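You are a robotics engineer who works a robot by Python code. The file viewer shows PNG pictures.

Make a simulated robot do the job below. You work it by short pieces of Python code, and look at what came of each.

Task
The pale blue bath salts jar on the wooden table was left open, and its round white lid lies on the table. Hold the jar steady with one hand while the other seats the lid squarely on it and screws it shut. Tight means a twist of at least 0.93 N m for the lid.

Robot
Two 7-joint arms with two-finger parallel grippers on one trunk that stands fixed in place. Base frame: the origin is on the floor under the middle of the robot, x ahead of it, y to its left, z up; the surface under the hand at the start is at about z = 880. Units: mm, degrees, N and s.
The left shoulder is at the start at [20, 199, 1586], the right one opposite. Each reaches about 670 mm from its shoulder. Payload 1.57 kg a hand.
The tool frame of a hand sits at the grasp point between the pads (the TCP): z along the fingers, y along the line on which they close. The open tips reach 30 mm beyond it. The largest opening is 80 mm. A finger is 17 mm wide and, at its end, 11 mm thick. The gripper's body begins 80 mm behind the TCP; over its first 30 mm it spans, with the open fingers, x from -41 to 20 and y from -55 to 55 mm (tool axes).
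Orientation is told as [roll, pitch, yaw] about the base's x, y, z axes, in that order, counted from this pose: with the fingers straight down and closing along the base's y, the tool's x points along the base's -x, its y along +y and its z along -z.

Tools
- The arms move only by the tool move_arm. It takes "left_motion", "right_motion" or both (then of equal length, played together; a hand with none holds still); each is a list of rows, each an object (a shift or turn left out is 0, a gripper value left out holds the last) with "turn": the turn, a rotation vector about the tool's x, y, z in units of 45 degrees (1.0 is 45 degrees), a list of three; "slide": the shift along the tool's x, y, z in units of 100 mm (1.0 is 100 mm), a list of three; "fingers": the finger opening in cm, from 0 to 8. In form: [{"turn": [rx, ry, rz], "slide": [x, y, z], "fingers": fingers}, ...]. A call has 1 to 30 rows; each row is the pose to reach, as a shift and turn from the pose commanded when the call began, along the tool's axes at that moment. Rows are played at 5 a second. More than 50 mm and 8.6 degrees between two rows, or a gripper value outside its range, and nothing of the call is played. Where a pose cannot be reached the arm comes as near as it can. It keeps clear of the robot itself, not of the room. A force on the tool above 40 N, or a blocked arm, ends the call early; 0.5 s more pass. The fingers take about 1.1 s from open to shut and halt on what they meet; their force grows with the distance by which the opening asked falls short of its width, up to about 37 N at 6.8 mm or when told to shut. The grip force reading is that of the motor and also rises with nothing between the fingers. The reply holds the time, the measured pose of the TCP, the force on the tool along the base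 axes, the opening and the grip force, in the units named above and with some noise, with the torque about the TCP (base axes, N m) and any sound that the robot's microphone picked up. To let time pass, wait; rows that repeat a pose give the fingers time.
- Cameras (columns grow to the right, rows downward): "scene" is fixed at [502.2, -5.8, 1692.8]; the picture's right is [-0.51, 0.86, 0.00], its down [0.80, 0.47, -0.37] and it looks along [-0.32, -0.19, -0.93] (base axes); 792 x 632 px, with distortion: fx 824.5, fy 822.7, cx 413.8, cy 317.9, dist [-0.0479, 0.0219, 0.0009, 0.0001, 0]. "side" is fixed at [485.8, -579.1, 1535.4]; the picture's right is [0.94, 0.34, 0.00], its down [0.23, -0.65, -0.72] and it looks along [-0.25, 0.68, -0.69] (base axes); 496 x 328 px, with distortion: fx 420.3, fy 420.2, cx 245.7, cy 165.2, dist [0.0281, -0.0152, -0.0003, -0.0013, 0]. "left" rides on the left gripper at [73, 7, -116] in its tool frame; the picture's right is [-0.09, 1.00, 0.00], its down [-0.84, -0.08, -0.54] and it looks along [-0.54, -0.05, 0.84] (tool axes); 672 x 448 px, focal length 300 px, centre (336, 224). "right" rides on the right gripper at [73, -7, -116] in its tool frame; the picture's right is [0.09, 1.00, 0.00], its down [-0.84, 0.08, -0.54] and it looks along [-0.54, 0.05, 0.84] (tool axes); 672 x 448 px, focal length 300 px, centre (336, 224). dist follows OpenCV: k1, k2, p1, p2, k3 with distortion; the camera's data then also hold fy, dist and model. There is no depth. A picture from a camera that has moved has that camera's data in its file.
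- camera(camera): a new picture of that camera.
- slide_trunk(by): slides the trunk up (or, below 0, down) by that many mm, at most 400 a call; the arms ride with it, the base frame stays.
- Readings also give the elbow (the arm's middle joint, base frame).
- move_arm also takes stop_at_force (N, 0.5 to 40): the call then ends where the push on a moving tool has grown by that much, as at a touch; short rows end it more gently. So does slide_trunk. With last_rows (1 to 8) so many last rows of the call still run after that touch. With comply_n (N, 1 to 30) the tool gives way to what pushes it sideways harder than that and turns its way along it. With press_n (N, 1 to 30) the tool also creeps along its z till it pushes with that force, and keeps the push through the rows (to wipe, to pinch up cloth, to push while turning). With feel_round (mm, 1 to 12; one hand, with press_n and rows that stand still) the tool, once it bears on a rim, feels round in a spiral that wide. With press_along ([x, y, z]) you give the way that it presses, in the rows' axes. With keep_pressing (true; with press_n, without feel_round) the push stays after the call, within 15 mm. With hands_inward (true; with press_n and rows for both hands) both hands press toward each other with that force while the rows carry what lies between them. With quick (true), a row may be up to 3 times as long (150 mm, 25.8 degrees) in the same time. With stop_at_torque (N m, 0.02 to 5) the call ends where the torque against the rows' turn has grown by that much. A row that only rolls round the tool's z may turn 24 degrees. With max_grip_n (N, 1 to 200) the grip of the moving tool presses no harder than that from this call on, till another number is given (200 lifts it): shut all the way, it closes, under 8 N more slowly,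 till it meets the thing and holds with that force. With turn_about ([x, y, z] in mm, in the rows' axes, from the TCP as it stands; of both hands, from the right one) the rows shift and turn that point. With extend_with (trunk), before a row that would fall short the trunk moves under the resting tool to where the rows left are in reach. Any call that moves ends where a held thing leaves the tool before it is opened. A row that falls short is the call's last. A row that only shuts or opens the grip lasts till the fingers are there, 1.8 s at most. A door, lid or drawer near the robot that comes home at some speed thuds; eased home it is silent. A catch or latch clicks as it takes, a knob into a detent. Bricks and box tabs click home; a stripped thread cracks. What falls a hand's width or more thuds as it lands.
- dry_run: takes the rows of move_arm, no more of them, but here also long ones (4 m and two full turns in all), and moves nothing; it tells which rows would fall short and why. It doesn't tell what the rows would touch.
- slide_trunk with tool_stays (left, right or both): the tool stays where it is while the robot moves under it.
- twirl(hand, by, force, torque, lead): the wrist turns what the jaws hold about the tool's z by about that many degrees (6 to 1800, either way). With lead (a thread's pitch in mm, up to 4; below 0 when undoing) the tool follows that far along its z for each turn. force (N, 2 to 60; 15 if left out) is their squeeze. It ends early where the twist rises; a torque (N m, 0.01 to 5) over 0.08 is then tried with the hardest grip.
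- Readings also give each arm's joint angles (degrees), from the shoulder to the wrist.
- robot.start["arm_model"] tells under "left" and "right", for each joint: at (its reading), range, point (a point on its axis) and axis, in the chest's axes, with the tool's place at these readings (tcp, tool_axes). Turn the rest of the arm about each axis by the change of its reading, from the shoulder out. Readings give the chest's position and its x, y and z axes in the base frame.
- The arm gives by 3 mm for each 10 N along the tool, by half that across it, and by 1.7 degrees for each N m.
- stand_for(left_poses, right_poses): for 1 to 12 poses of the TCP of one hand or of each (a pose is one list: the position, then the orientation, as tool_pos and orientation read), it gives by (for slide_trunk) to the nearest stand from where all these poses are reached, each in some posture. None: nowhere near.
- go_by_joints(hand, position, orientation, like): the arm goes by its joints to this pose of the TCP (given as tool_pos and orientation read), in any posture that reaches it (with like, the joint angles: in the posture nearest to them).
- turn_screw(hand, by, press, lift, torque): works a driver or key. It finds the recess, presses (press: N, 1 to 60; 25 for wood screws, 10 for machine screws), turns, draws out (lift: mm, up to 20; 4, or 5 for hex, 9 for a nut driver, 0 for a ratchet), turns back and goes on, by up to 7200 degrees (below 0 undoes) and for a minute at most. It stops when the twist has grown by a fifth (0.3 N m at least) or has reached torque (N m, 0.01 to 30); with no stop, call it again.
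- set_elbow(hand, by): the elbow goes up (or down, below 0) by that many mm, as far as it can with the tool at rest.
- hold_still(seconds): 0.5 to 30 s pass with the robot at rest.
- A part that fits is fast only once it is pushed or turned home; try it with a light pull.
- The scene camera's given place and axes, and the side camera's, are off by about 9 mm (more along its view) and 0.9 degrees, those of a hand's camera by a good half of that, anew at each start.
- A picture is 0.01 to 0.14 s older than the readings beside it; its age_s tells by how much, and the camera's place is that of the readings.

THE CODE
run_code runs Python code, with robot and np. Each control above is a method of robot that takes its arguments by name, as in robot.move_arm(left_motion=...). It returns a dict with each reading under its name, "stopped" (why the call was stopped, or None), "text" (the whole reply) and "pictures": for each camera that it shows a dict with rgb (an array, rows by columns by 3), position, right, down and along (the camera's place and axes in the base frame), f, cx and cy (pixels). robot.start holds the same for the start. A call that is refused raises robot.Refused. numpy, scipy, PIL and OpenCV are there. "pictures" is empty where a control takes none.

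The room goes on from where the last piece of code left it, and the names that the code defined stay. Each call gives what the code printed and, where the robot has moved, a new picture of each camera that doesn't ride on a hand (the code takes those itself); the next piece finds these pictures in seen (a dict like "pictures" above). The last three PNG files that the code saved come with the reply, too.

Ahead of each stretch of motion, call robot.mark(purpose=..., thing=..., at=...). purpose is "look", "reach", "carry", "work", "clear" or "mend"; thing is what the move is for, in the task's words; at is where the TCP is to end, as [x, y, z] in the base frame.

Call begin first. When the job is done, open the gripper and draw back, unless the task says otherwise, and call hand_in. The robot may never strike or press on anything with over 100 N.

Request:
begin()

```text
The code runs in /workdir/runs/start0.
t: 0.0
left_tool_pos: [241.5, 6.8, 1219.9]
left_orientation: [0.0, 0.1, 0.0]
left_ft_force: [-0.4, -0.1, -0.2]
left_ft_torque: [0.02, -0.01, -0.01]
left_width: 79.9
left_gripper_force: 0.0
left_joint angles: [11.2, -7.7, -41.1, 101.4, 1.8, -114.9, 42.4]
left_elbow: [84.2, 150.3, 1357.9]
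right_tool_pos: [250.4, -243.0, 1143.6]
right_orientation: [-0.1, 0.0, 0.1]
right_ft_force: [-0.5, 0.5, 0.2]
right_ft_torque: [0.01, -0.01, 0.02]
right_width: 80.1
right_gripper_force: 0.1
right_joint angles: [-0.4, 31.9, -20.2, 101.8, 29.5, -89.3, 23.3]
right_elbow: [41.2, -317.0, 1378.2]
trunk travel left (down, up): [-961.0, 279.0]
chest position: [-0.8, 0.9, 1586.2]
chest axes: [[1.0, 0.0, 0.0], [0.0, 1.0, 0.0], [0.0, 0.0, 1.0]]
at 0 s; pictures: scene, side
```

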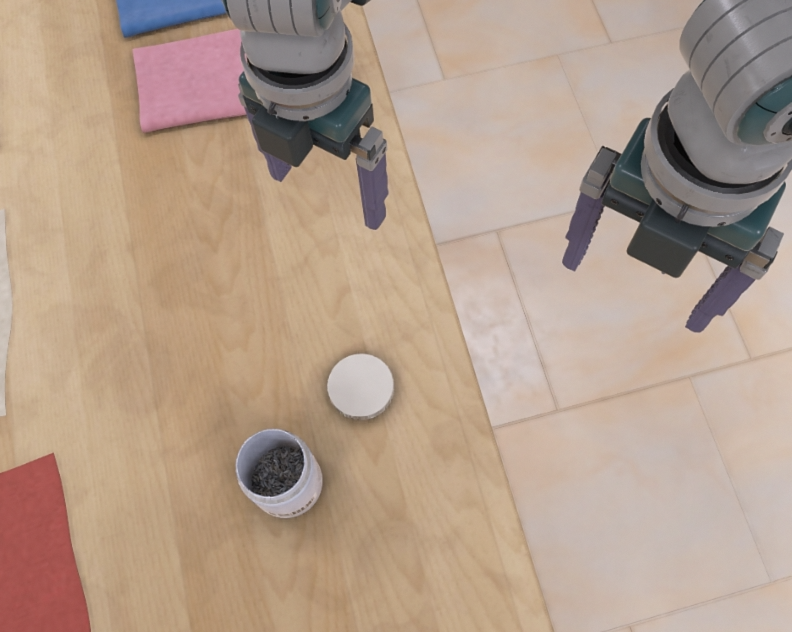

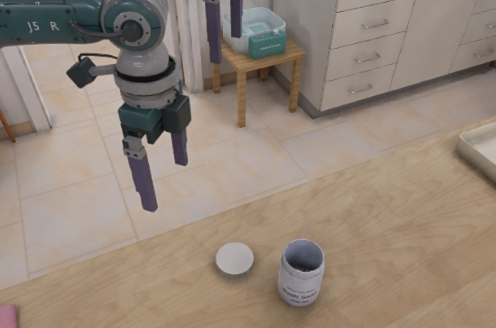

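```python
import cv2, json
from PIL import Image
print(robot.start.keys())
print(robot.start["arm_model"])
P={}
for c in ["scene","side","left","right"]:
    r=robot.camera(camera=c)
    P[c]=r["pictures"][c]
    print(c,{k:v for k,v in P[c].items() if k!="rgb"})
def crop(p,box,s,name):
    im=Image.fromarray(p["rgb"]).crop(box); im=im.resize((im.width*s,im.height*s),Image.BICUBIC); im.save(name)
crop(P["scene"],(210,330,420,540),5,"a.png")
crop(P["side"],(200,220,340,320),7,"b.png")
Image.fromarray(np.vstack([P["left"]["rgb"],P["right"]["rgb"]])).save("c.png")
```

```text
dict_keys(['stopped', 'text', 't', 'left_tool_pos', 'left_orientation', 'left_ft_force', 'left_ft_torque', 'left_width', 'left_gripper_force', 'left_joint angles', 'left_elbow', 'right_tool_pos', 'right_orientation', 'right_ft_force', 'right_ft_torque', 'right_width', 'right_gripper_force', 'right_joint angles', 'right_elbow', 'trunk travel left (down, up)', 'chest position', 'chest axes', 'pictures', 'arm_model'])
{'left': {'at': [11.19, -7.71, -41.12, 101.4, 1.8, -114.86, 42.44], 'range': [[-66.0, 170.0], [-23.0, 147.0], [-147.0, 147.0], [2.0, 144.0], [-164.0, 164.0], [-115.0, 115.0], [-172.0, 172.0]], 'point': [[20.0, 137.8, 0.0], [20.0, 198.9, 0.0], [33.8, 189.3, -69.8], [84.9, 149.8, -226.4], [140.9, 99.7, -220.5], [241.4, 7.8, -157.4], [241.4, 7.8, -212.4]], 'axis': [[0.0, -1.0, 0.0], [0.981, 0.0, 0.194], [-0.1923, 0.1341, 0.9721], [-0.6647, -0.7465, -0.0285], [-0.6697, 0.6123, -0.4203], [-0.6748, -0.738, -0.0001], [0.0, -0.0001, 1.0]], 'slides': [False, False, False, False, False, False, False], 'tcp': [241.4, 7.8, -367.4], 'tool_axes': [[-1.0, 0.0, 0.0], [0.0, 1.0, 0.0001], [0.0, 0.0001, -1.0]]}, 'right': {'at': [-0.43, 31.9, -20.22, 101.84, 29.53, -89.35, 23.26], 'range': [[-66.0, 170.0], [-23.0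, 147.0], [-147.0, 147.0], [2.0, 144.0], [-164.0, 164.0], [-115.0, 115.0], [-172.0, 172.0]], 'point': [[20.0, -137.8, 0.0], [20.0, -198.9, 0.0], [19.5, -236.9, -60.9], [43.0, -317.7, -208.0], [112.8, -301.7, -231.6], [250.7, -242.3, -233.3], [250.7, -242.3, -288.3]], 'axis': [[0.0, -1.0, 0.0], [-1.0, 0.0, 0.0075], [-0.0063, -0.5285, -0.8489], [0.3494, -0.7966, 0.4933], [0.9183, 0.3956, -0.0114], [0.3957, -0.9184, 0.0005], [0.0001, -0.0005, -1.0]], 'slides': [False, False, False, False, False, False, False], 'tcp': [250.7, -242.4, -443.3], 'tool_axes': [[-1.0, -0.0008, -0.0001], [-0.0008, 1.0, -0.0005], [0.0001, -0.0005, -1.0]]}}
scene {'position': array([ 502.2,   -5.8, 1692.8]), 'right': array([-0.5101,  0.8601,  0.    ]), 'down': array([ 0.7987,  0.4737, -0.371 ]), 'along': array([-0.3191, -0.1893, -0.9286]), 'f': 824.5, 'cx': 413.8, 'cy': 317.9, 'fy': 822.7, 'dist': array([-0.0479,  0.0219,  0.0009,  0.0001,  0.    ]), 'model': 'radial', 'age_s': 0.06}
side {'position': array([ 485.8, -579.1, 1535.4]), 'right': array([0.9407, 0.3393, 0.    ]), 'down': array([ 0.2342, -0.6494, -0.7235]), 'along': array([-0.2455,  0.6806, -0.6903]), 'f': 420.3, 'cx': 245.7, 'cy': 165.2, 'fy': 420.2, 'dist': array([ 0.0281, -0.0152, -0.0003, -0.0013,  0.    ]), 'model': 'radial', 'age_s': 0.062}
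left {'position': array([ 168.1,   15.1, 1335.4]), 'right': array([ 0.0922,  0.9958, -0.0012]), 'down': array([ 0.8362, -0.0767,  0.5431]), 'along': array([ 0.5407, -0.051 , -0.8397]), 'f': 300.3, 'cx': 336.0, 'cy': 224.0, 'age_s': 0.023}
right {'position': array([ 178.1, -249.9, 1260. ]), 'right': array([-9.370e-02,  9.956e-01, -2.000e-04]), 'down': array([0.8363, 0.0789, 0.5426]), 'along': array([ 0.5403,  0.0506, -0.84  ]), 'f': 300.3, 'cx': 336.0, 'cy': 224.0, 'age_s': 0.021}
at 0 s; pictures: a.png, b.png, c.png
```

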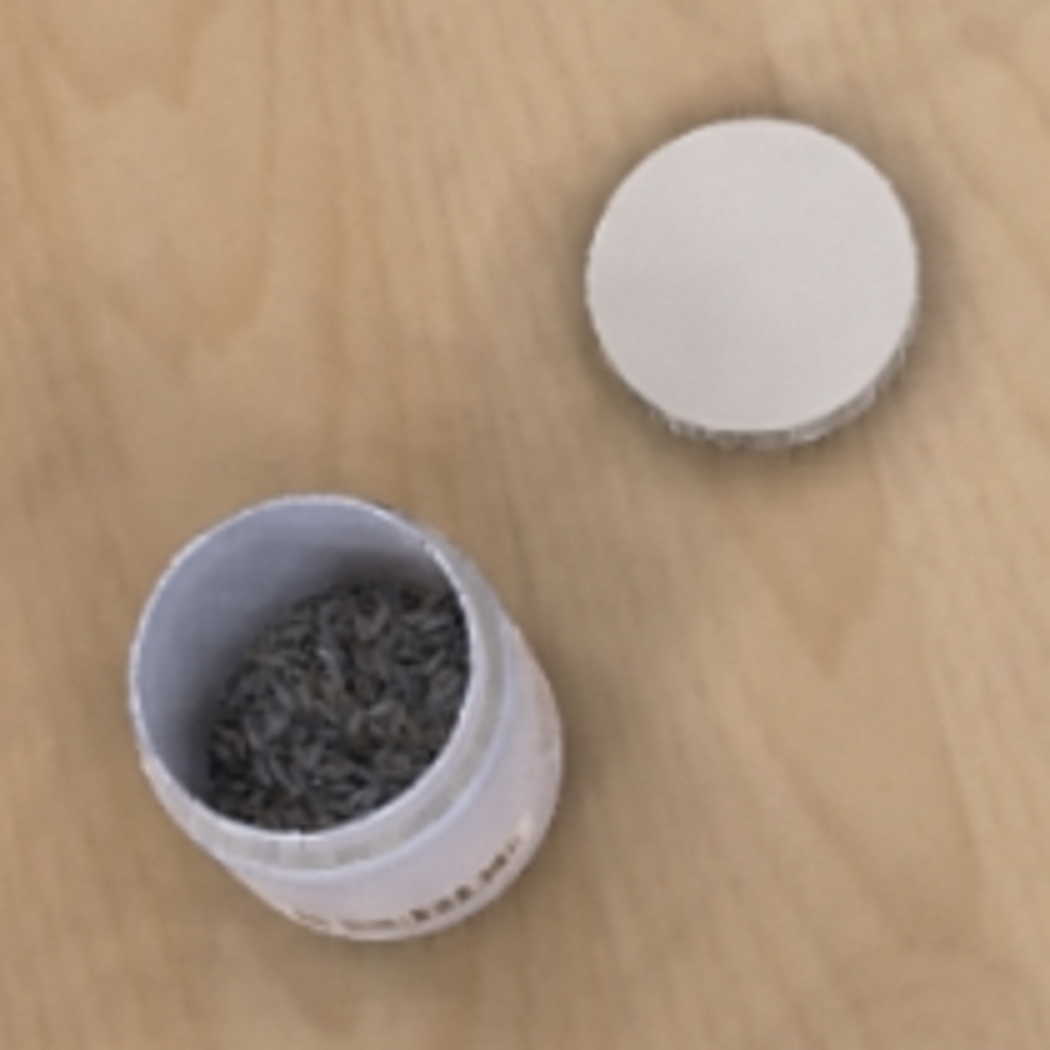

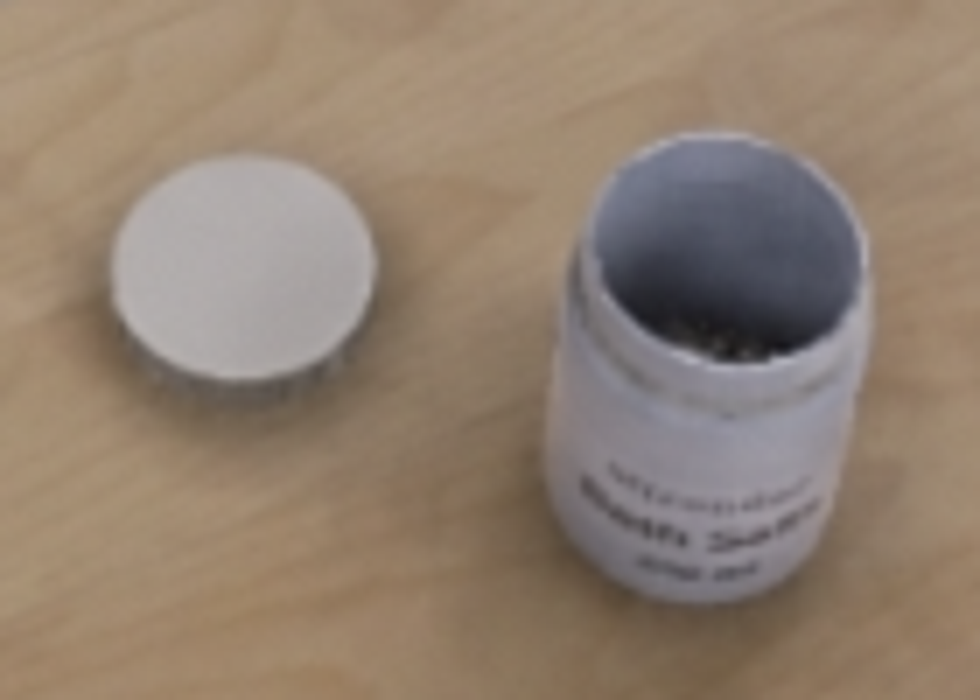

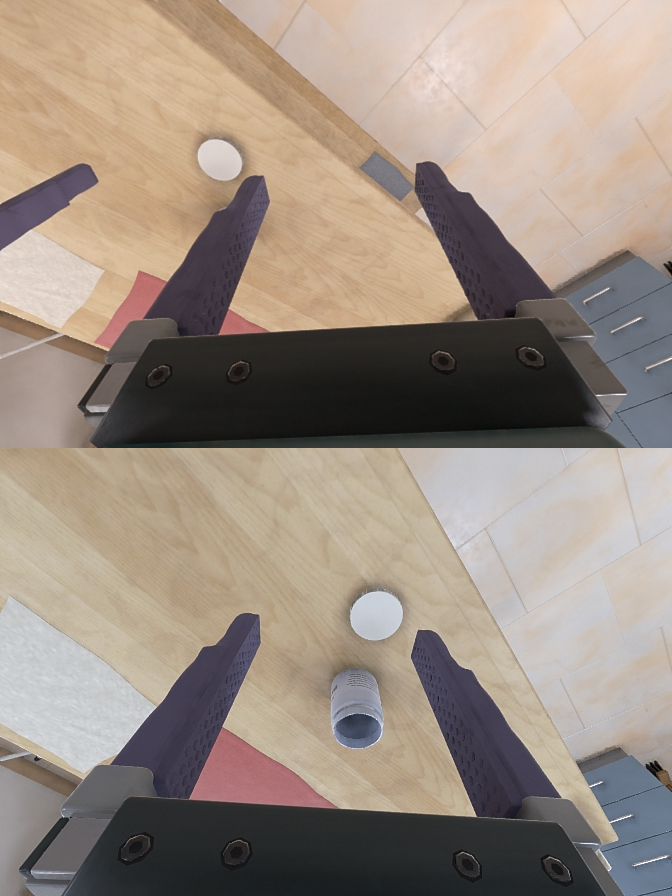

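```python
from scipy.optimize import least_squares
from scipy.spatial.transform import Rotation as Rot
def Kd(p):
    return np.array([[p["f"],0,p["cx"]],[0,p.get("fy",p["f"]),p["cy"]],[0,0,1.]]), np.array(p.get("dist",np.zeros(5)),float)
def Rc(p): return np.array([p["right"],p["down"],p["along"]])
def ray(p,uv):
    K,d=Kd(p); n=cv2.undistortPoints(np.array(uv,float).reshape(-1,1,2),K,d).reshape(-1,2)
    v=np.c_[n,np.ones(len(n))]@Rc(p); return v/np.linalg.norm(v,axis=1)[:,None]
def proj(p,X):
    K,d=Kd(p); c=(np.array(X,float).reshape(-1,3)-p["position"])@Rc(p).T
    return cv2.projectPoints(c,np.zeros(3),np.zeros(3),K,d)[0].reshape(-1,2)
def onz(p,uv,z):
    v=ray(p,uv); return p["position"]+v*((z-p["position"][2])/v[:,2])[:,None]
def tri(obs):
    A=np.zeros((3,3));b=np.zeros(3)
    for p,uv in obs:
        v=ray(p,uv)[0];M=np.eye(3)-np.outer(v,v);A+=M;b+=M@p["position"]
    X=np.linalg.solve(A,b); return X,[np.round(proj(p,X)[0]-uv,1) for p,uv in obs]
lid_obs=[(P["scene"],(210+752/5-.5,330+275/5-.5)),(P["side"],(200+244/7-.5,220+267/7-.5)),(P["left"],(220,159)),(P["right"],(376.5,168))]
jar_obs=[(P["scene"],(210+304/5-.5,330+667/5-.5)),(P["side"],(200+726/7-.5,220+251/7-.5)),(P["right"],(358.5,281))]
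print(tri(lid_obs));print(tri(jar_obs))
for p,uv in lid_obs: print(onz(p,uv,893))
for p,uv in jar_obs: print(onz(p,uv,970))
crop(P["right"],(310,130,430,310),6,"a.png")
crop(P["left"],(180,120,280,200),8,"b.png")
```

```text
(array([ 319.7086122 , -180.19591793,  893.19989833]), [array([-2.4,  0.8]), array([-0.3,  0.4]), array([-0.7,  1.2]), array([ 3. , -2.1])])
(array([ 440.64033806, -192.78711667,  978.84596422]), [array([-4.7,  0.3]), array([-0.9,  0.1]), array([ 3. , -0.6])])
[[ 317.76359461 -178.66168986  893.        ]]
[[ 319.89375939 -179.1234429   893.        ]]
[[ 317.9521201  -178.66287936  893.        ]]
[[ 323.03823709 -183.55128548  893.        ]]
[[ 437.49465239 -191.71735834  970.        ]]
[[ 441.21041608 -185.93843289  970.        ]]
[[ 450.39121897 -194.74614394  970.        ]]
at 0 s; pictures: a.png, b.png
```

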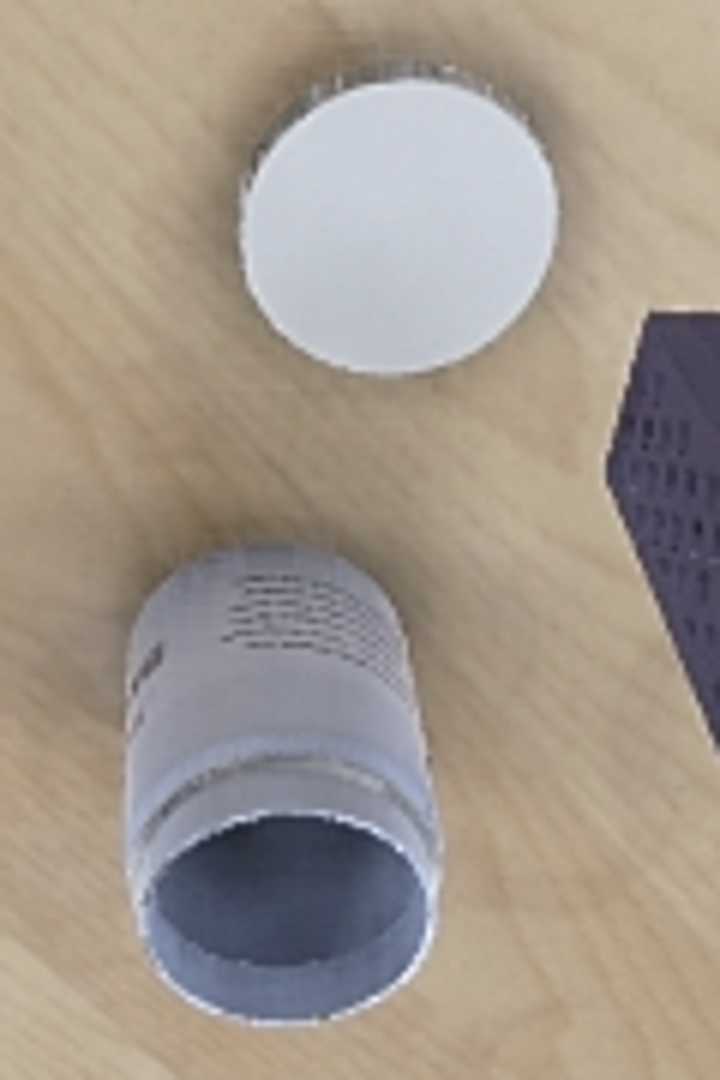

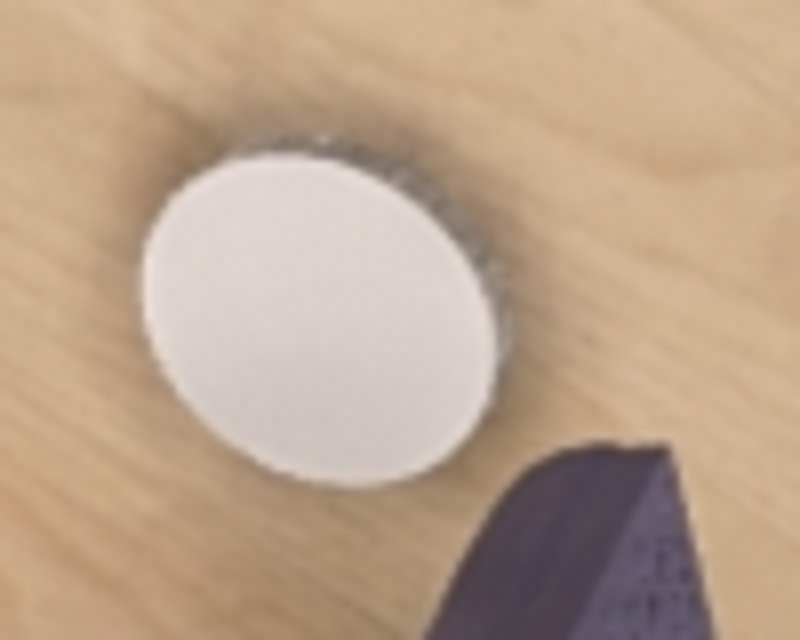

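```python
from scipy.ndimage import map_coordinates
def avg(cam,n=6):
    ps=[robot.camera(camera=cam)["pictures"][cam] for _ in range(n)]
    p=dict(ps[-1]); p["rgbf"]=np.mean([q["rgb"].astype(float) for q in ps],0); p["rgb"]=p["rgbf"].round().astype(np.uint8)
    for k in ["position","right","down","along"]: p[k]=np.mean([q[k] for q in ps],0)
    return p
P0={c:avg(c) for c in P}
def circ(c,r,n=72,a0=0,a1=360):
    a=np.radians(np.linspace(a0,a1,n,endpoint=False)); return np.array(c)+r*np.c_[np.cos(a),np.sin(a),0*a]
def overlay(p,curves,box,s,name):
    im=np.array(Image.fromarray(p["rgb"]).crop(box).resize(((box[2]-box[0])*s,(box[3]-box[1])*s),Image.BICUBIC))
    cols=[(255,0,0),(0,255,0),(0,0,255),(255,255,0),(255,0,255),(0,255,255)]
    for i,X in enumerate(curves):
        for u in proj(p,X):
            cv2.circle(im,(int(round((u[0]+.5-box[0])*s)),int(round((u[1]+.5-box[1])*s))),2,cols[i%6],-1)
    Image.fromarray(im).save(name)
def fitc(X):
    f=lambda q:np.hypot(X[:,0]-q[0],X[:,1]-q[1])-q[2]
    s=least_squares(f,[*X[:,:2].mean(0),30],loss="soft_l1",f_scale=.3); return s.x,np.std(f(s.x))
def lid_edge(p,uv):
    im=p["rgb"].astype(float); b=im[...,2]
    b0=b[int(uv[1])-3:int(uv[1])+4,int(uv[0])-3:int(uv[0])+4].mean()
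    pts=[]
    for a in np.radians(np.arange(0,360,4)):
        t=np.arange(0,200,.1); x=uv[0]+t*np.cos(a); y=uv[1]+t*np.sin(a)
        v=map_coordinates(b,[y,x],order=1); i=np.argmax(v<b0*.74); pts.append((x[i],y[i]))
    return np.array(pts)
for c,(p,uv) in zip(P,lid_obs):
    e=lid_edge(P0[c],uv); print(c,fitc(onz(P0[c],e,893)))
print("edge",onz(P0["scene"],[(364,15),(437,245),(493,428),(552,630)],880),onz(P0["side"],[(0,290),(135,243),(305,182),(460,130)],880))
cv=[circ((440,-192,978),30.5),circ((440,-192,966),33),circ((440,-192,880),33),circ((319,-180,893),33.5),circ((319,-180,880),33.5)]
overlay(P0["scene"],cv,(210,330,420,540),5,"a.png")
overlay(P0["side"],cv+[np.array([P0["right"]["position"],robot.start["right_tool_pos"]])],(40,0,340,320),3,"b.png")
overlay(P0["right"],cv,(310,130,430,310),6,"c.png")
R0=np.diag([-1.,1,-1])
def R_of(o): return Rot.from_euler("xyz",o,degrees=True).as_matrix()@R0
def o_of(R): return Rot.from_matrix(R@R0.T).as_euler("xyz",degrees=True)
def Rside(az,tilt,up=True):
    a,t=np.radians([az,tilt]); z=np.array([np.cos(a)*np.cos(t),np.sin(a)*np.cos(t),-np.sin(t)])
    x=np.array([np.cos(a)*np.sin(t),np.sin(a)*np.sin(t),np.cos(t)])*(1 if up else -1)
    return np.c_[x,np.cross(z,x),z]
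for up in (True,False):
  for az in (-30,-45,-60,-75):
    for tilt in (10,20,30):
        r=robot.stand_for(left_poses=[[440,-192,925,*o_of(Rside(az,tilt,up))]],right_poses=[[440,-192,1000,0,0,0],[440,-192,1030,0,0,0],[320,-180,912,0,0,0]])
        print(up,az,tilt,r["text"])
```

```text
scene (array([ 317.46791634, -178.5444637 ,   33.55789666]), np.float64(0.24620111069031886))
side (array([ 319.0743669 , -177.68702373,   34.63589443]), np.float64(0.3289522384470747))
left (array([ 319.85738108, -180.20850371,   33.83600773]), np.float64(0.2481364432129295))
right (array([ 323.70026155, -184.01239685,   34.32253876]), np.float64(0.23552565140409978))
edge [[ -98.21481923 -434.63158683  880.        ]
 [ 135.33837761 -193.72020293  880.        ]
 [ 285.21069202  -41.65073113  880.        ]
 [ 426.10608849   98.05347116  880.        ]] [[ -37.00491297 -366.06700655  880.        ]
 [ 128.52283829 -203.83102598  880.        ]
 [ 391.56226695   61.06735248  880.        ]
 [ 706.87339256  364.28917144  880.        ]]
True -30 10 by: -400.0
True -30 20 by: -400.0
True -30 30 by: -400.0
True -45 10 by: -400.0
True -45 20 by: -400.0
True -45 30 by: -400.0
True -60 10 by: None
True -60 20 by: -400.0
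True -60 30 by: -400.0
True -75 10 by: None
True -75 20 by: None
True -75 30 by: None
False -30 10 by: None
False -30 20 by: -400.0
False -30 30 by: -400.0
False -45 10 by: -400.0
False -45 20 by: -400.0
False -45 30 by: -400.0
False -60 10 by: None
False -60 20 by: -400.0
False -60 30 by: -400.0
False -75 10 by: None
False -75 20 by: None
False -75 30 by: None
at 0 s; pictures: scene, side, a.png, b.png, c.png
```

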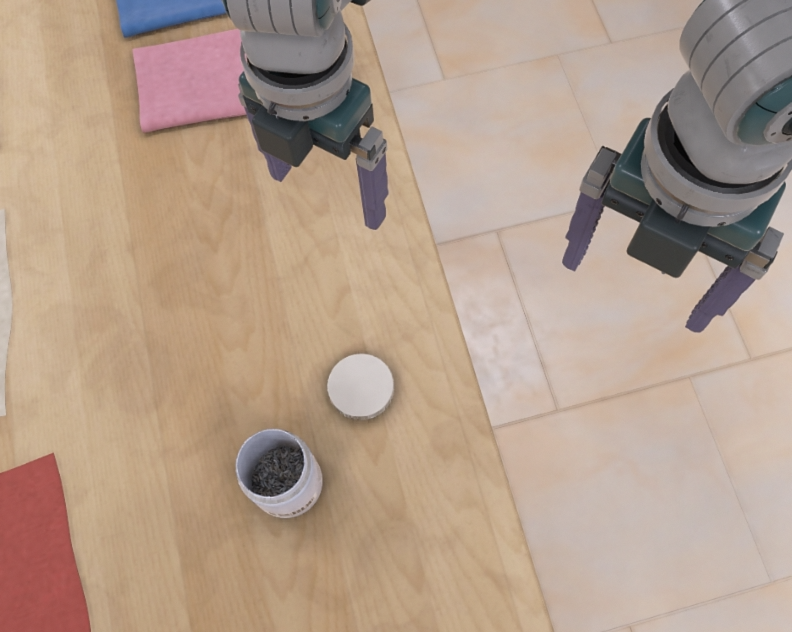

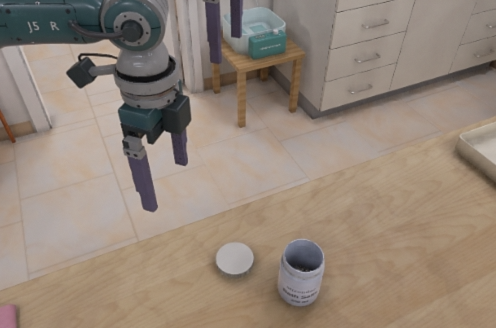

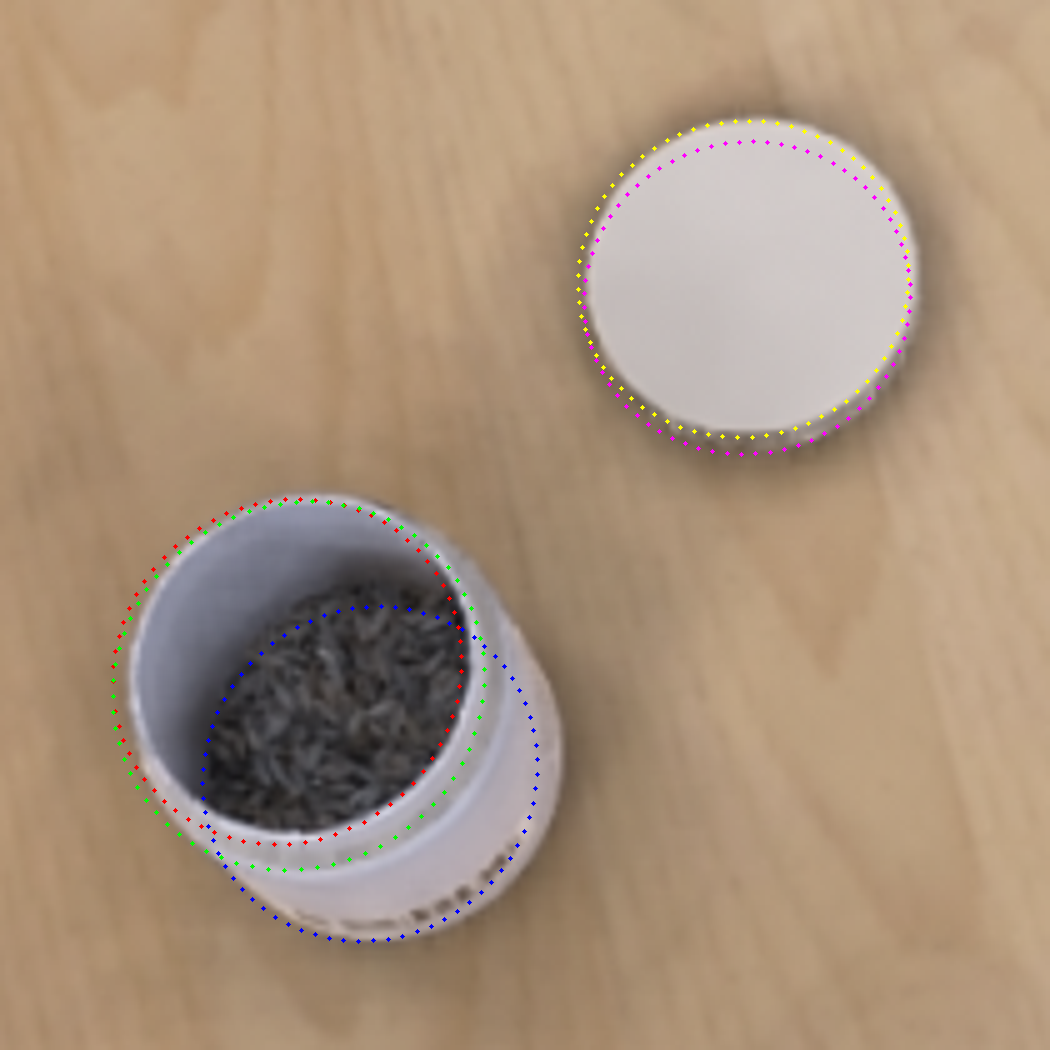

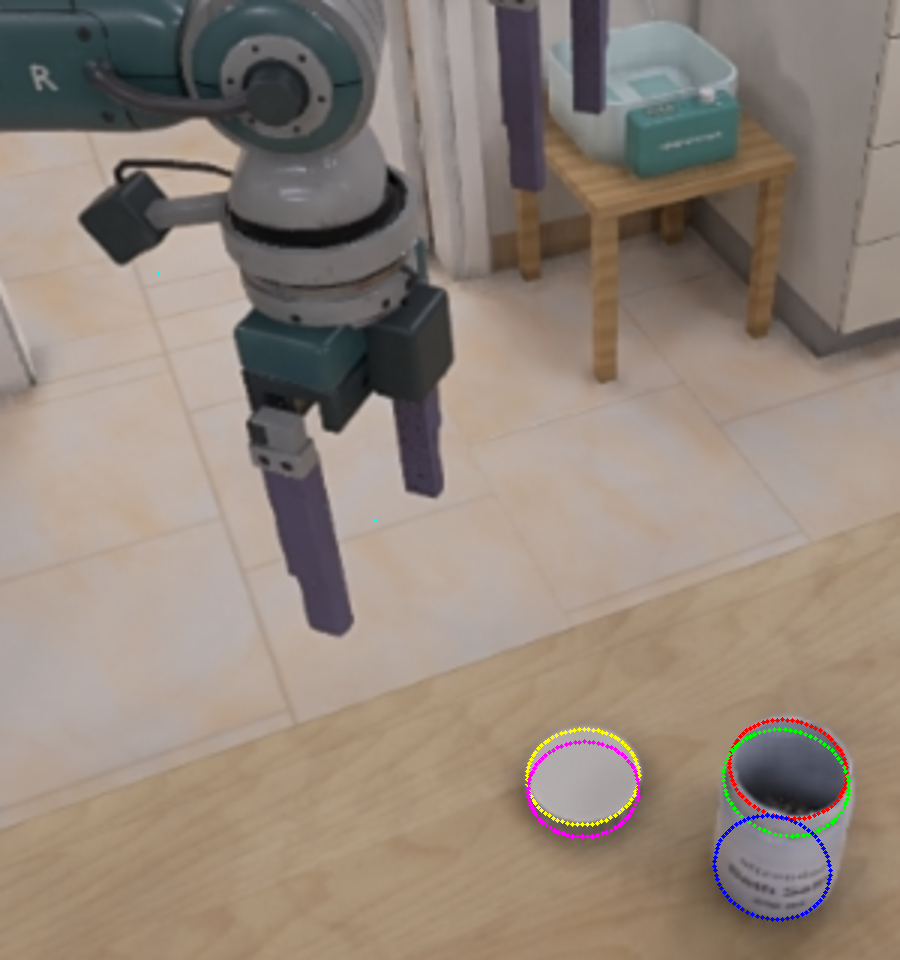

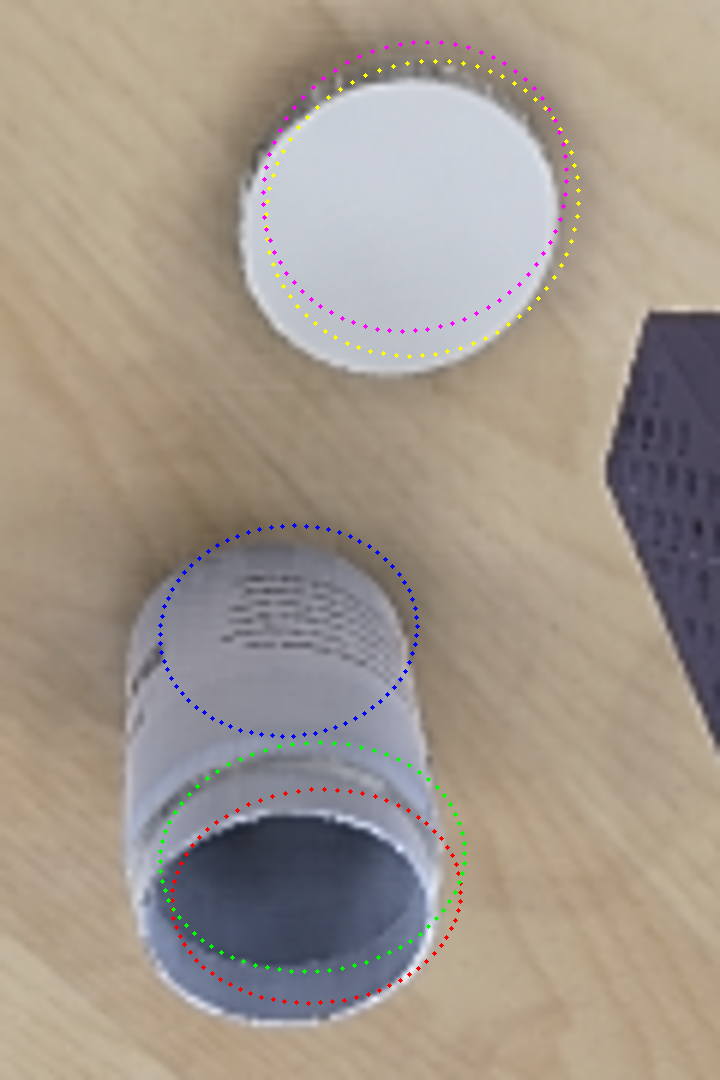

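```python
AM=robot.start["arm_model"]
def fk(h,q,chest=(0,0,0)):
    m=AM[h]; R=np.eye(3); t=np.zeros(3); pts=[]
    for i in range(7):
        p=np.array(m["point"][i]); a=np.array(m["axis"][i]); pts.append(R@p+t)
        Ri=Rot.from_rotvec(a/np.linalg.norm(a)*np.radians(q[i]-m["at"][i])).as_matrix()
        t=t+R@(p-Ri@p); R=R@Ri
    return R@np.array(m["tcp"])+t+chest, R@np.array(m["tool_axes"]).T, np.array(pts)+chest
def ik(h,p,R,cz,q0,w=0.02):
    rg=np.array(AM[h]["range"]); ch=np.array([0,0,cz])
    def f(q):
        a,B,_=fk(h,q,ch); return np.r_[a-p,np.degrees(Rot.from_matrix(B@R.T).as_rotvec())*3,w*(q-q0)]
    s=least_squares(f,np.clip(q0,rg[:,0]+.1,rg[:,1]-.1),bounds=(rg[:,0],rg[:,1])); return s.x,np.linalg.norm(s.fun[:6])
np.set_printoptions(precision=2,suppress=True,linewidth=160)
rng=np.random.default_rng(0)
for az in (-30,-38,-45,-52):
  for tilt in (15,):
    sols=[]
    for k in range(25):
        rg=np.array(AM["left"]["range"]); q0=rng.uniform(rg[:,0],rg[:,1])*.7
        q,e=ik("left",np.array([440,-192,922]),Rside(az,tilt),1186,q0)
        if e<.5: sols.append(q)
    print(az,tilt)
    for q in sorted(sols,key=lambda q:q[2])[::3]: print("  ",q.round(0),fk("left",q,np.array([0,0,1186]))[2][3].round(0))
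for pz,yaw,cz in [((320,-180,912),90,1426),((400,-188,1030),170,1426),((400,-188,1030),170,1186),((440,-192,1000),170,1186)]:
    q,e=ik("right",np.array(pz),R_of([0,0,yaw]),cz,np.array([0,32,-20,100,30,-90,23-yaw])); print(q.round(0),e)
crop(P0["right"],(200,150,300,250),9,"a.png");crop(P0["right"],(390,160,490,260),9,"b.png")
```

```text
-30 15
   [  71.  -23. -128.   54.   -6.  -51.  -57.] [ 215.   87. 1101.]
   [ 47. -16. -87.  54. -32. -42. -90.] [ 185.  108. 1036.]
   [  40.  -17.  -73.   54.  -40.  -38. -100.] [ 167.  104. 1021.]
   [  31.  -21.  -57.   54.  -48.  -31. -113.] [ 142.   92. 1008.]
   [ 28. -23. -52.  54. 130.  28.  62.] [ 133.   87. 1006.]
   [  28.  -23.  -52.   55.  -50.  -28. -118.] [ 133.   87. 1006.]
   [ 28. -23. -52.  55. 130.  28.  62.] [ 133.   87. 1006.]
-38 15
   [  79.  -23. -140.   58.   -9.  -45.  -42.] [ 225.   90. 1124.]
   [ 53. -11. -93.  58. -28. -35. -85.] [ 204.  129. 1047.]
   [ 40. -12. -71.  58. 147.  28.  71.] [ 173.  124. 1017.]
   [ 32. -16. -57.  58. 148.  23.  53.] [ 150.  111. 1004.]
   [ 28. -19. -50.  58. 150.  20.  42.] [ 139.  103. 1000.]
-45 15
   [  82.  -23. -147.   59.  -18.  -41.  -28.] [ 230.   93. 1134.]
   [ 57.  -7. -96.  59. -30. -27. -81.] [ 214.  142. 1055.]
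   [ 37. -11. -61.  59. 164.  17.  44.] [ 167.  129. 1009.]
   [ 24. -23. -33.  59.  15. -17. 159.] [126.  92. 998.]
   [ 24. -23. -33.  59.  15. -17. 159.] [126.  92. 998.]
   [ 24. -23. -33.  59.  16. -17. 159.] [126.  92. 998.]
   [  24.  -23.  -33.   59. -164.   17.  -22.] [126.  92. 998.]
-52 15
   [  82.  -20. -147.   57.  -34.  -36.  -18.] [ 234.  104. 1133.]
   [ 59.  -6. -99.  57. -39. -17. -70.] [ 221.  150. 1063.]
   [ 54.  -5. -88.  57. -31. -14. -89.] [ 210.  151. 1047.]
   [  48.   -6.  -77.   57.  -15.  -11. -118.] [ 198.  148. 1032.]
   [  38.  -10.  -58.   57. -156.   12.    3.] [ 173.  135. 1011.]
   [  33.  -13.  -48.   57. -145.   15.  -19.] [ 160.  125. 1005.]
   [  27.  -21.  -30.   57. -138.   22.  -47.] [ 138.  100. 1001.]
   [  26.  -23.  -27.   57. -138.   23.  -51.] [ 134.   95. 1002.]
[ 21.  12. -30.  58.  21. -72. -72.] 0.02071311322584732
[  38.   13.  -27.   61.   26.  -92. -154.] 0.02330079256354006
[  77.   32.  -55.   81.   74. -115. -128.] 0.03045133267585391
[  71.   20.  -42.   62.   52. -115. -144.] 0.028116757743068745
at 0 s; pictures: a.png, b.png
```

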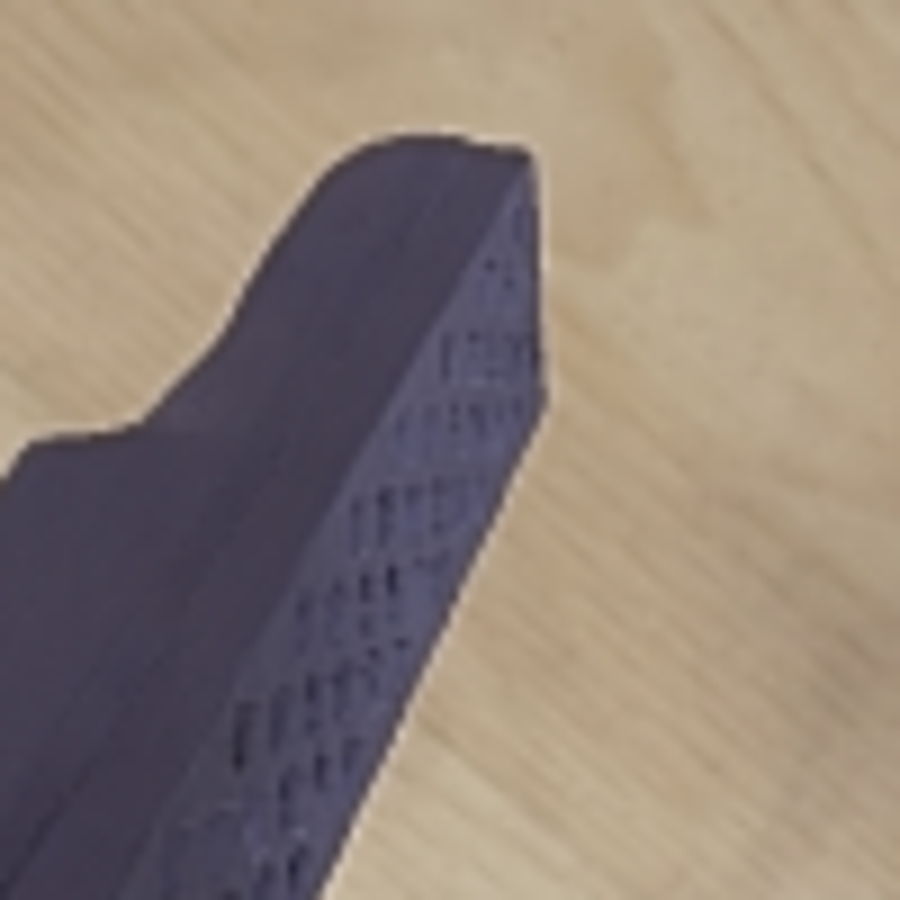

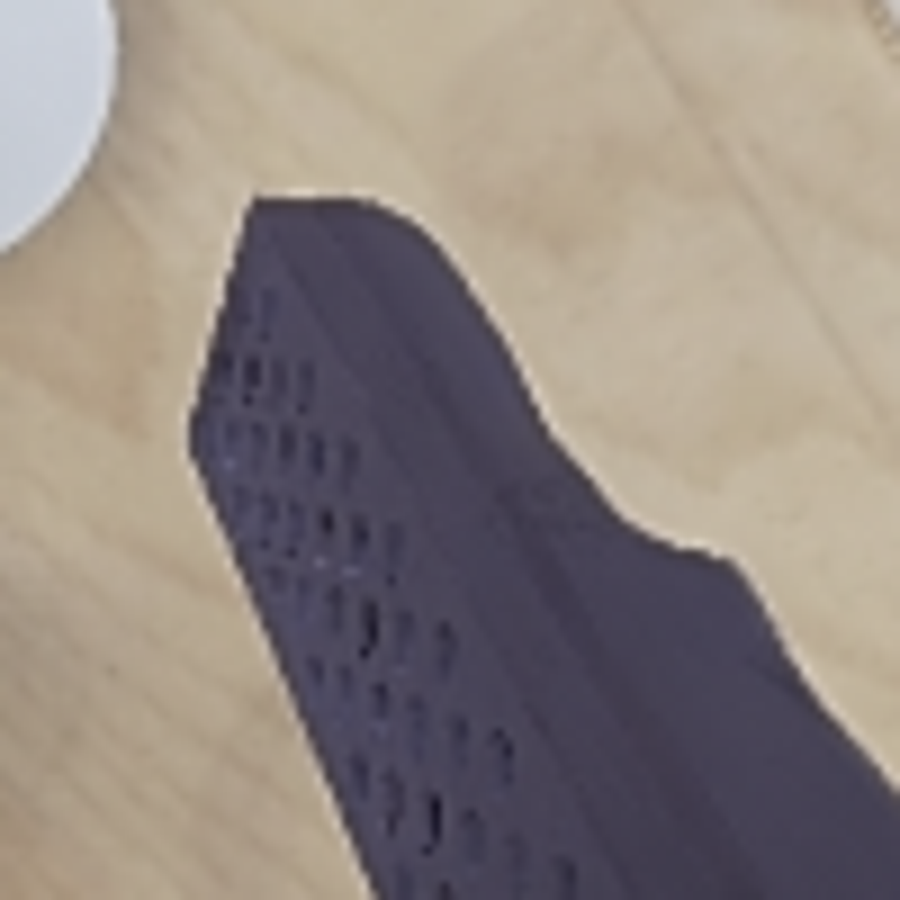

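```python
robot.mark(purpose="reach",thing="round white lid",at=[320,-180,913])
r=robot.slide_trunk(by=-160); print(r["text"])
P1={c:avg(c) for c in P}
def state(n=8):
    rs=[robot.camera(camera="side") for _ in range(n)]
    return {k:np.mean([np.array(x[k],float) for x in rs],0) for k in rs[0] if k.startswith(("left_","right_","chest p"))}
print(robot.camera(camera="side").keys())
Image.fromarray(np.vstack([P1["left"]["rgb"],P1["right"]["rgb"]])).save("c.png")
```

```text
t: 2.6
left_tool_pos: [241.3, 7.8, 1060.4]
left_orientation: [0.0, 0.1, 0.0]
left_ft_force: [0.9, 0.0, 0.3]
left_ft_torque: [-0.01, -0.03, -0.01]
left_width: 79.9
left_gripper_force: 0.2
left_joint angles: [11.2, -7.7, -41.1, 101.5, 1.8, -115.0, 42.5]
left_elbow: [84.7, 147.5, 1201.2]
right_tool_pos: [251.0, -242.0, 983.9]
right_orientation: [-0.1, 0.0, 0.1]
right_ft_force: [0.0, -0.2, -0.7]
right_ft_torque: [0.0, 0.06, -0.02]
right_width: 80.1
right_gripper_force: 0.1
right_joint angles: [-0.4, 32.0, -20.3, 102.0, 29.6, -89.4, 23.4]
right_elbow: [44.1, -315.0, 1219.6]
trunk travel left (down, up): [-801.0, 439.0]
chest position: [0.1, -0.4, 1425.6]
chest axes: [[1.0, 0.0, 0.0], [0.0, 1.0, 0.0], [0.0, 0.0, 1.0]]
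dict_keys(['stopped', 'text', 'taken', 'pictures'])
at 3 s; pictures: scene, side, c.png
```

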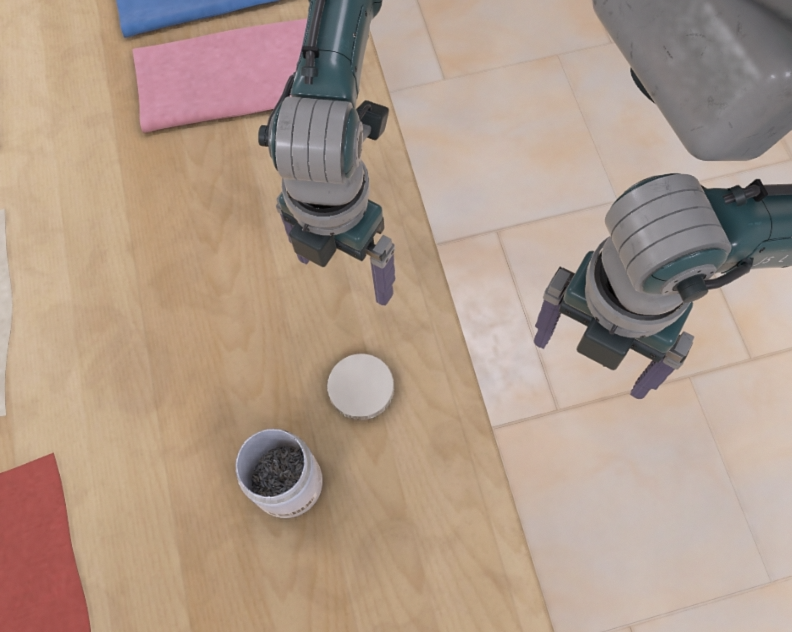

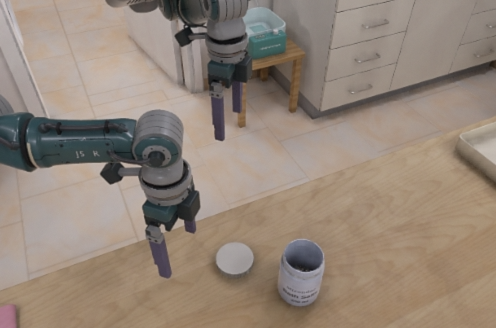

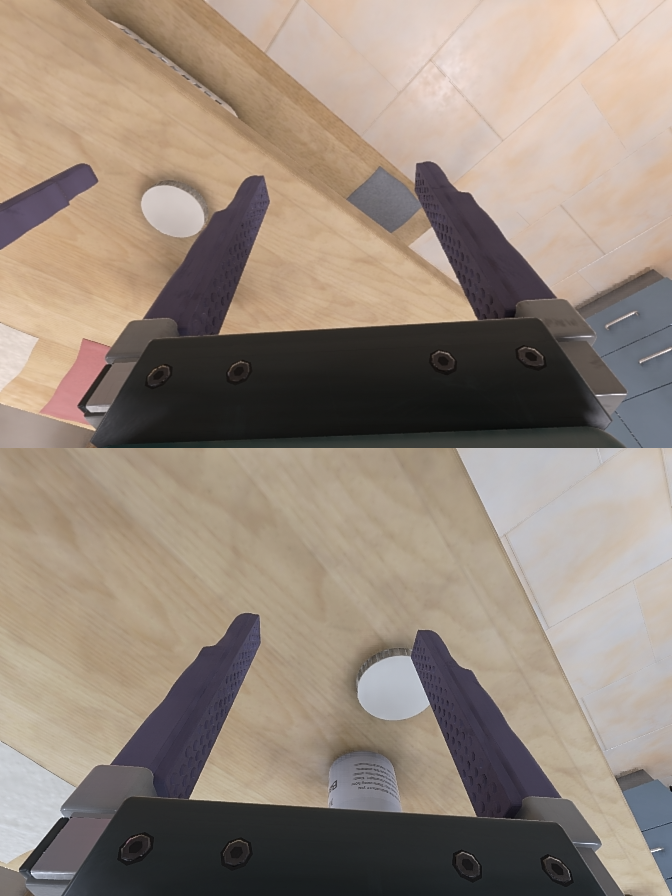

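```python
def rows_of(p0,Rs,path,f=None):
    out=[]
    for i,(p,R) in enumerate(path):
        d={"turn":(np.degrees(Rot.from_matrix(Rs.T@R).as_rotvec())/45).tolist(),"slide":(Rs.T@(np.array(p)-p0)/100).tolist()}
        if f is not None: d["fingers"]=float(f[i] if hasattr(f,"__len__") else f)
        out.append(d)
    return out
def ease(n): 
    t=np.arange(1,n+1)/n; return .35*t+.65*(.5-.5*np.cos(np.pi*t))
def bez(pts,s):
    pts=[np.array(p,float) for p in pts]
    while len(pts)>1: pts=[a*(1-s)+b*s for a,b in zip(pts,pts[1:])]
    return pts[0]
pR=np.array([250.7,-242.4,983.4]); RR=R_of([0,0,0.05])
goal=np.array([320,-180,945.])
path=[(bez([pR,(305,-193,980),goal],s),R_of([0,0,90*s])) for s in ease(15)]
rows=rows_of(pR,RR,path,8)
d=robot.dry_run(right_motion=rows); print(d["text"])
```

```text
every row is in reach
at 3 s; pictures: scene, side
```

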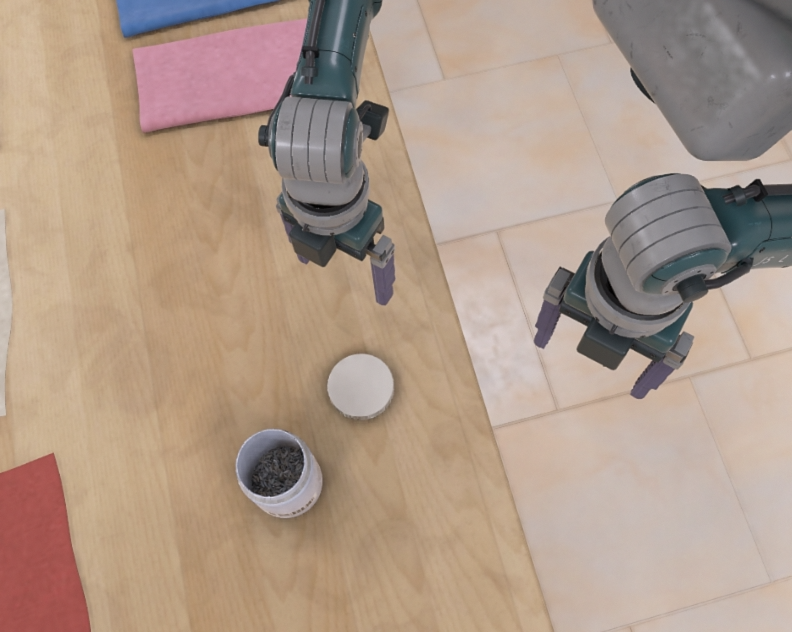

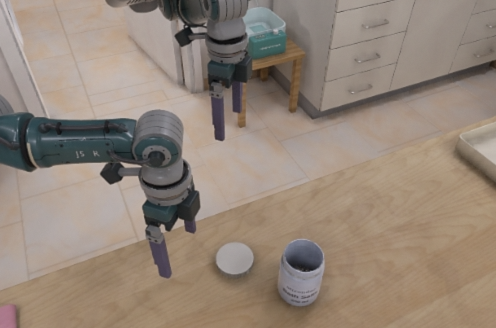

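```python
r=robot.move_arm(right_motion=rows); print(r["text"])
pR,RR=path[-1]
P2={c:avg(c) for c in P}
Image.fromarray(P2["right"]["rgb"]).resize((1344,896),Image.BICUBIC).save("c.png")
print([robot.camera(camera="right")["pictures"]["right"]["position"] for _ in range(4)])
```

```text
t: 6.0
left_tool_pos: [241.2, 7.8, 1059.9]
left_orientation: [0.0, 0.1, 0.0]
left_ft_force: [-0.2, 0.2, 0.5]
left_ft_torque: [0.02, 0.01, 0.03]
left_width: 79.9
left_gripper_force: 0.0
left_joint angles: [11.2, -7.7, -41.2, 101.5, 1.8, -114.9, 42.5]
left_elbow: [84.7, 147.5, 1201.2]
right_tool_pos: [320.2, -180.8, 944.9]
right_orientation: [0.0, 0.1, 90.0]
right_ft_force: [0.0, -0.5, 0.0]
right_ft_torque: [0.0, -0.01, 0.0]
right_width: 80.1
right_gripper_force: 0.1
right_joint angles: [27.4, 24.6, -51.2, 70.4, 37.7, -74.5, -56.7]
right_elbow: [141.5, -280.0, 1231.8]
right joints allow a turn about the tool's z of: [260.0, -130.0]
trunk travel left (down, up): [-801.0, 439.0]
chest position: [0.1, -0.4, 1425.6]
chest axes: [[1.0, 0.0, 0.0], [0.0, 1.0, 0.0], [0.0, 0.0, 1.0]]
[array([ 327.8, -252.8, 1060.7]), array([ 327.8, -252.8, 1060.7]), array([ 327.8, -252.8, 1060.7]), array([ 327.8, -252.8, 1060.7])]
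at 6 s; pictures: scene, side, c.png
```

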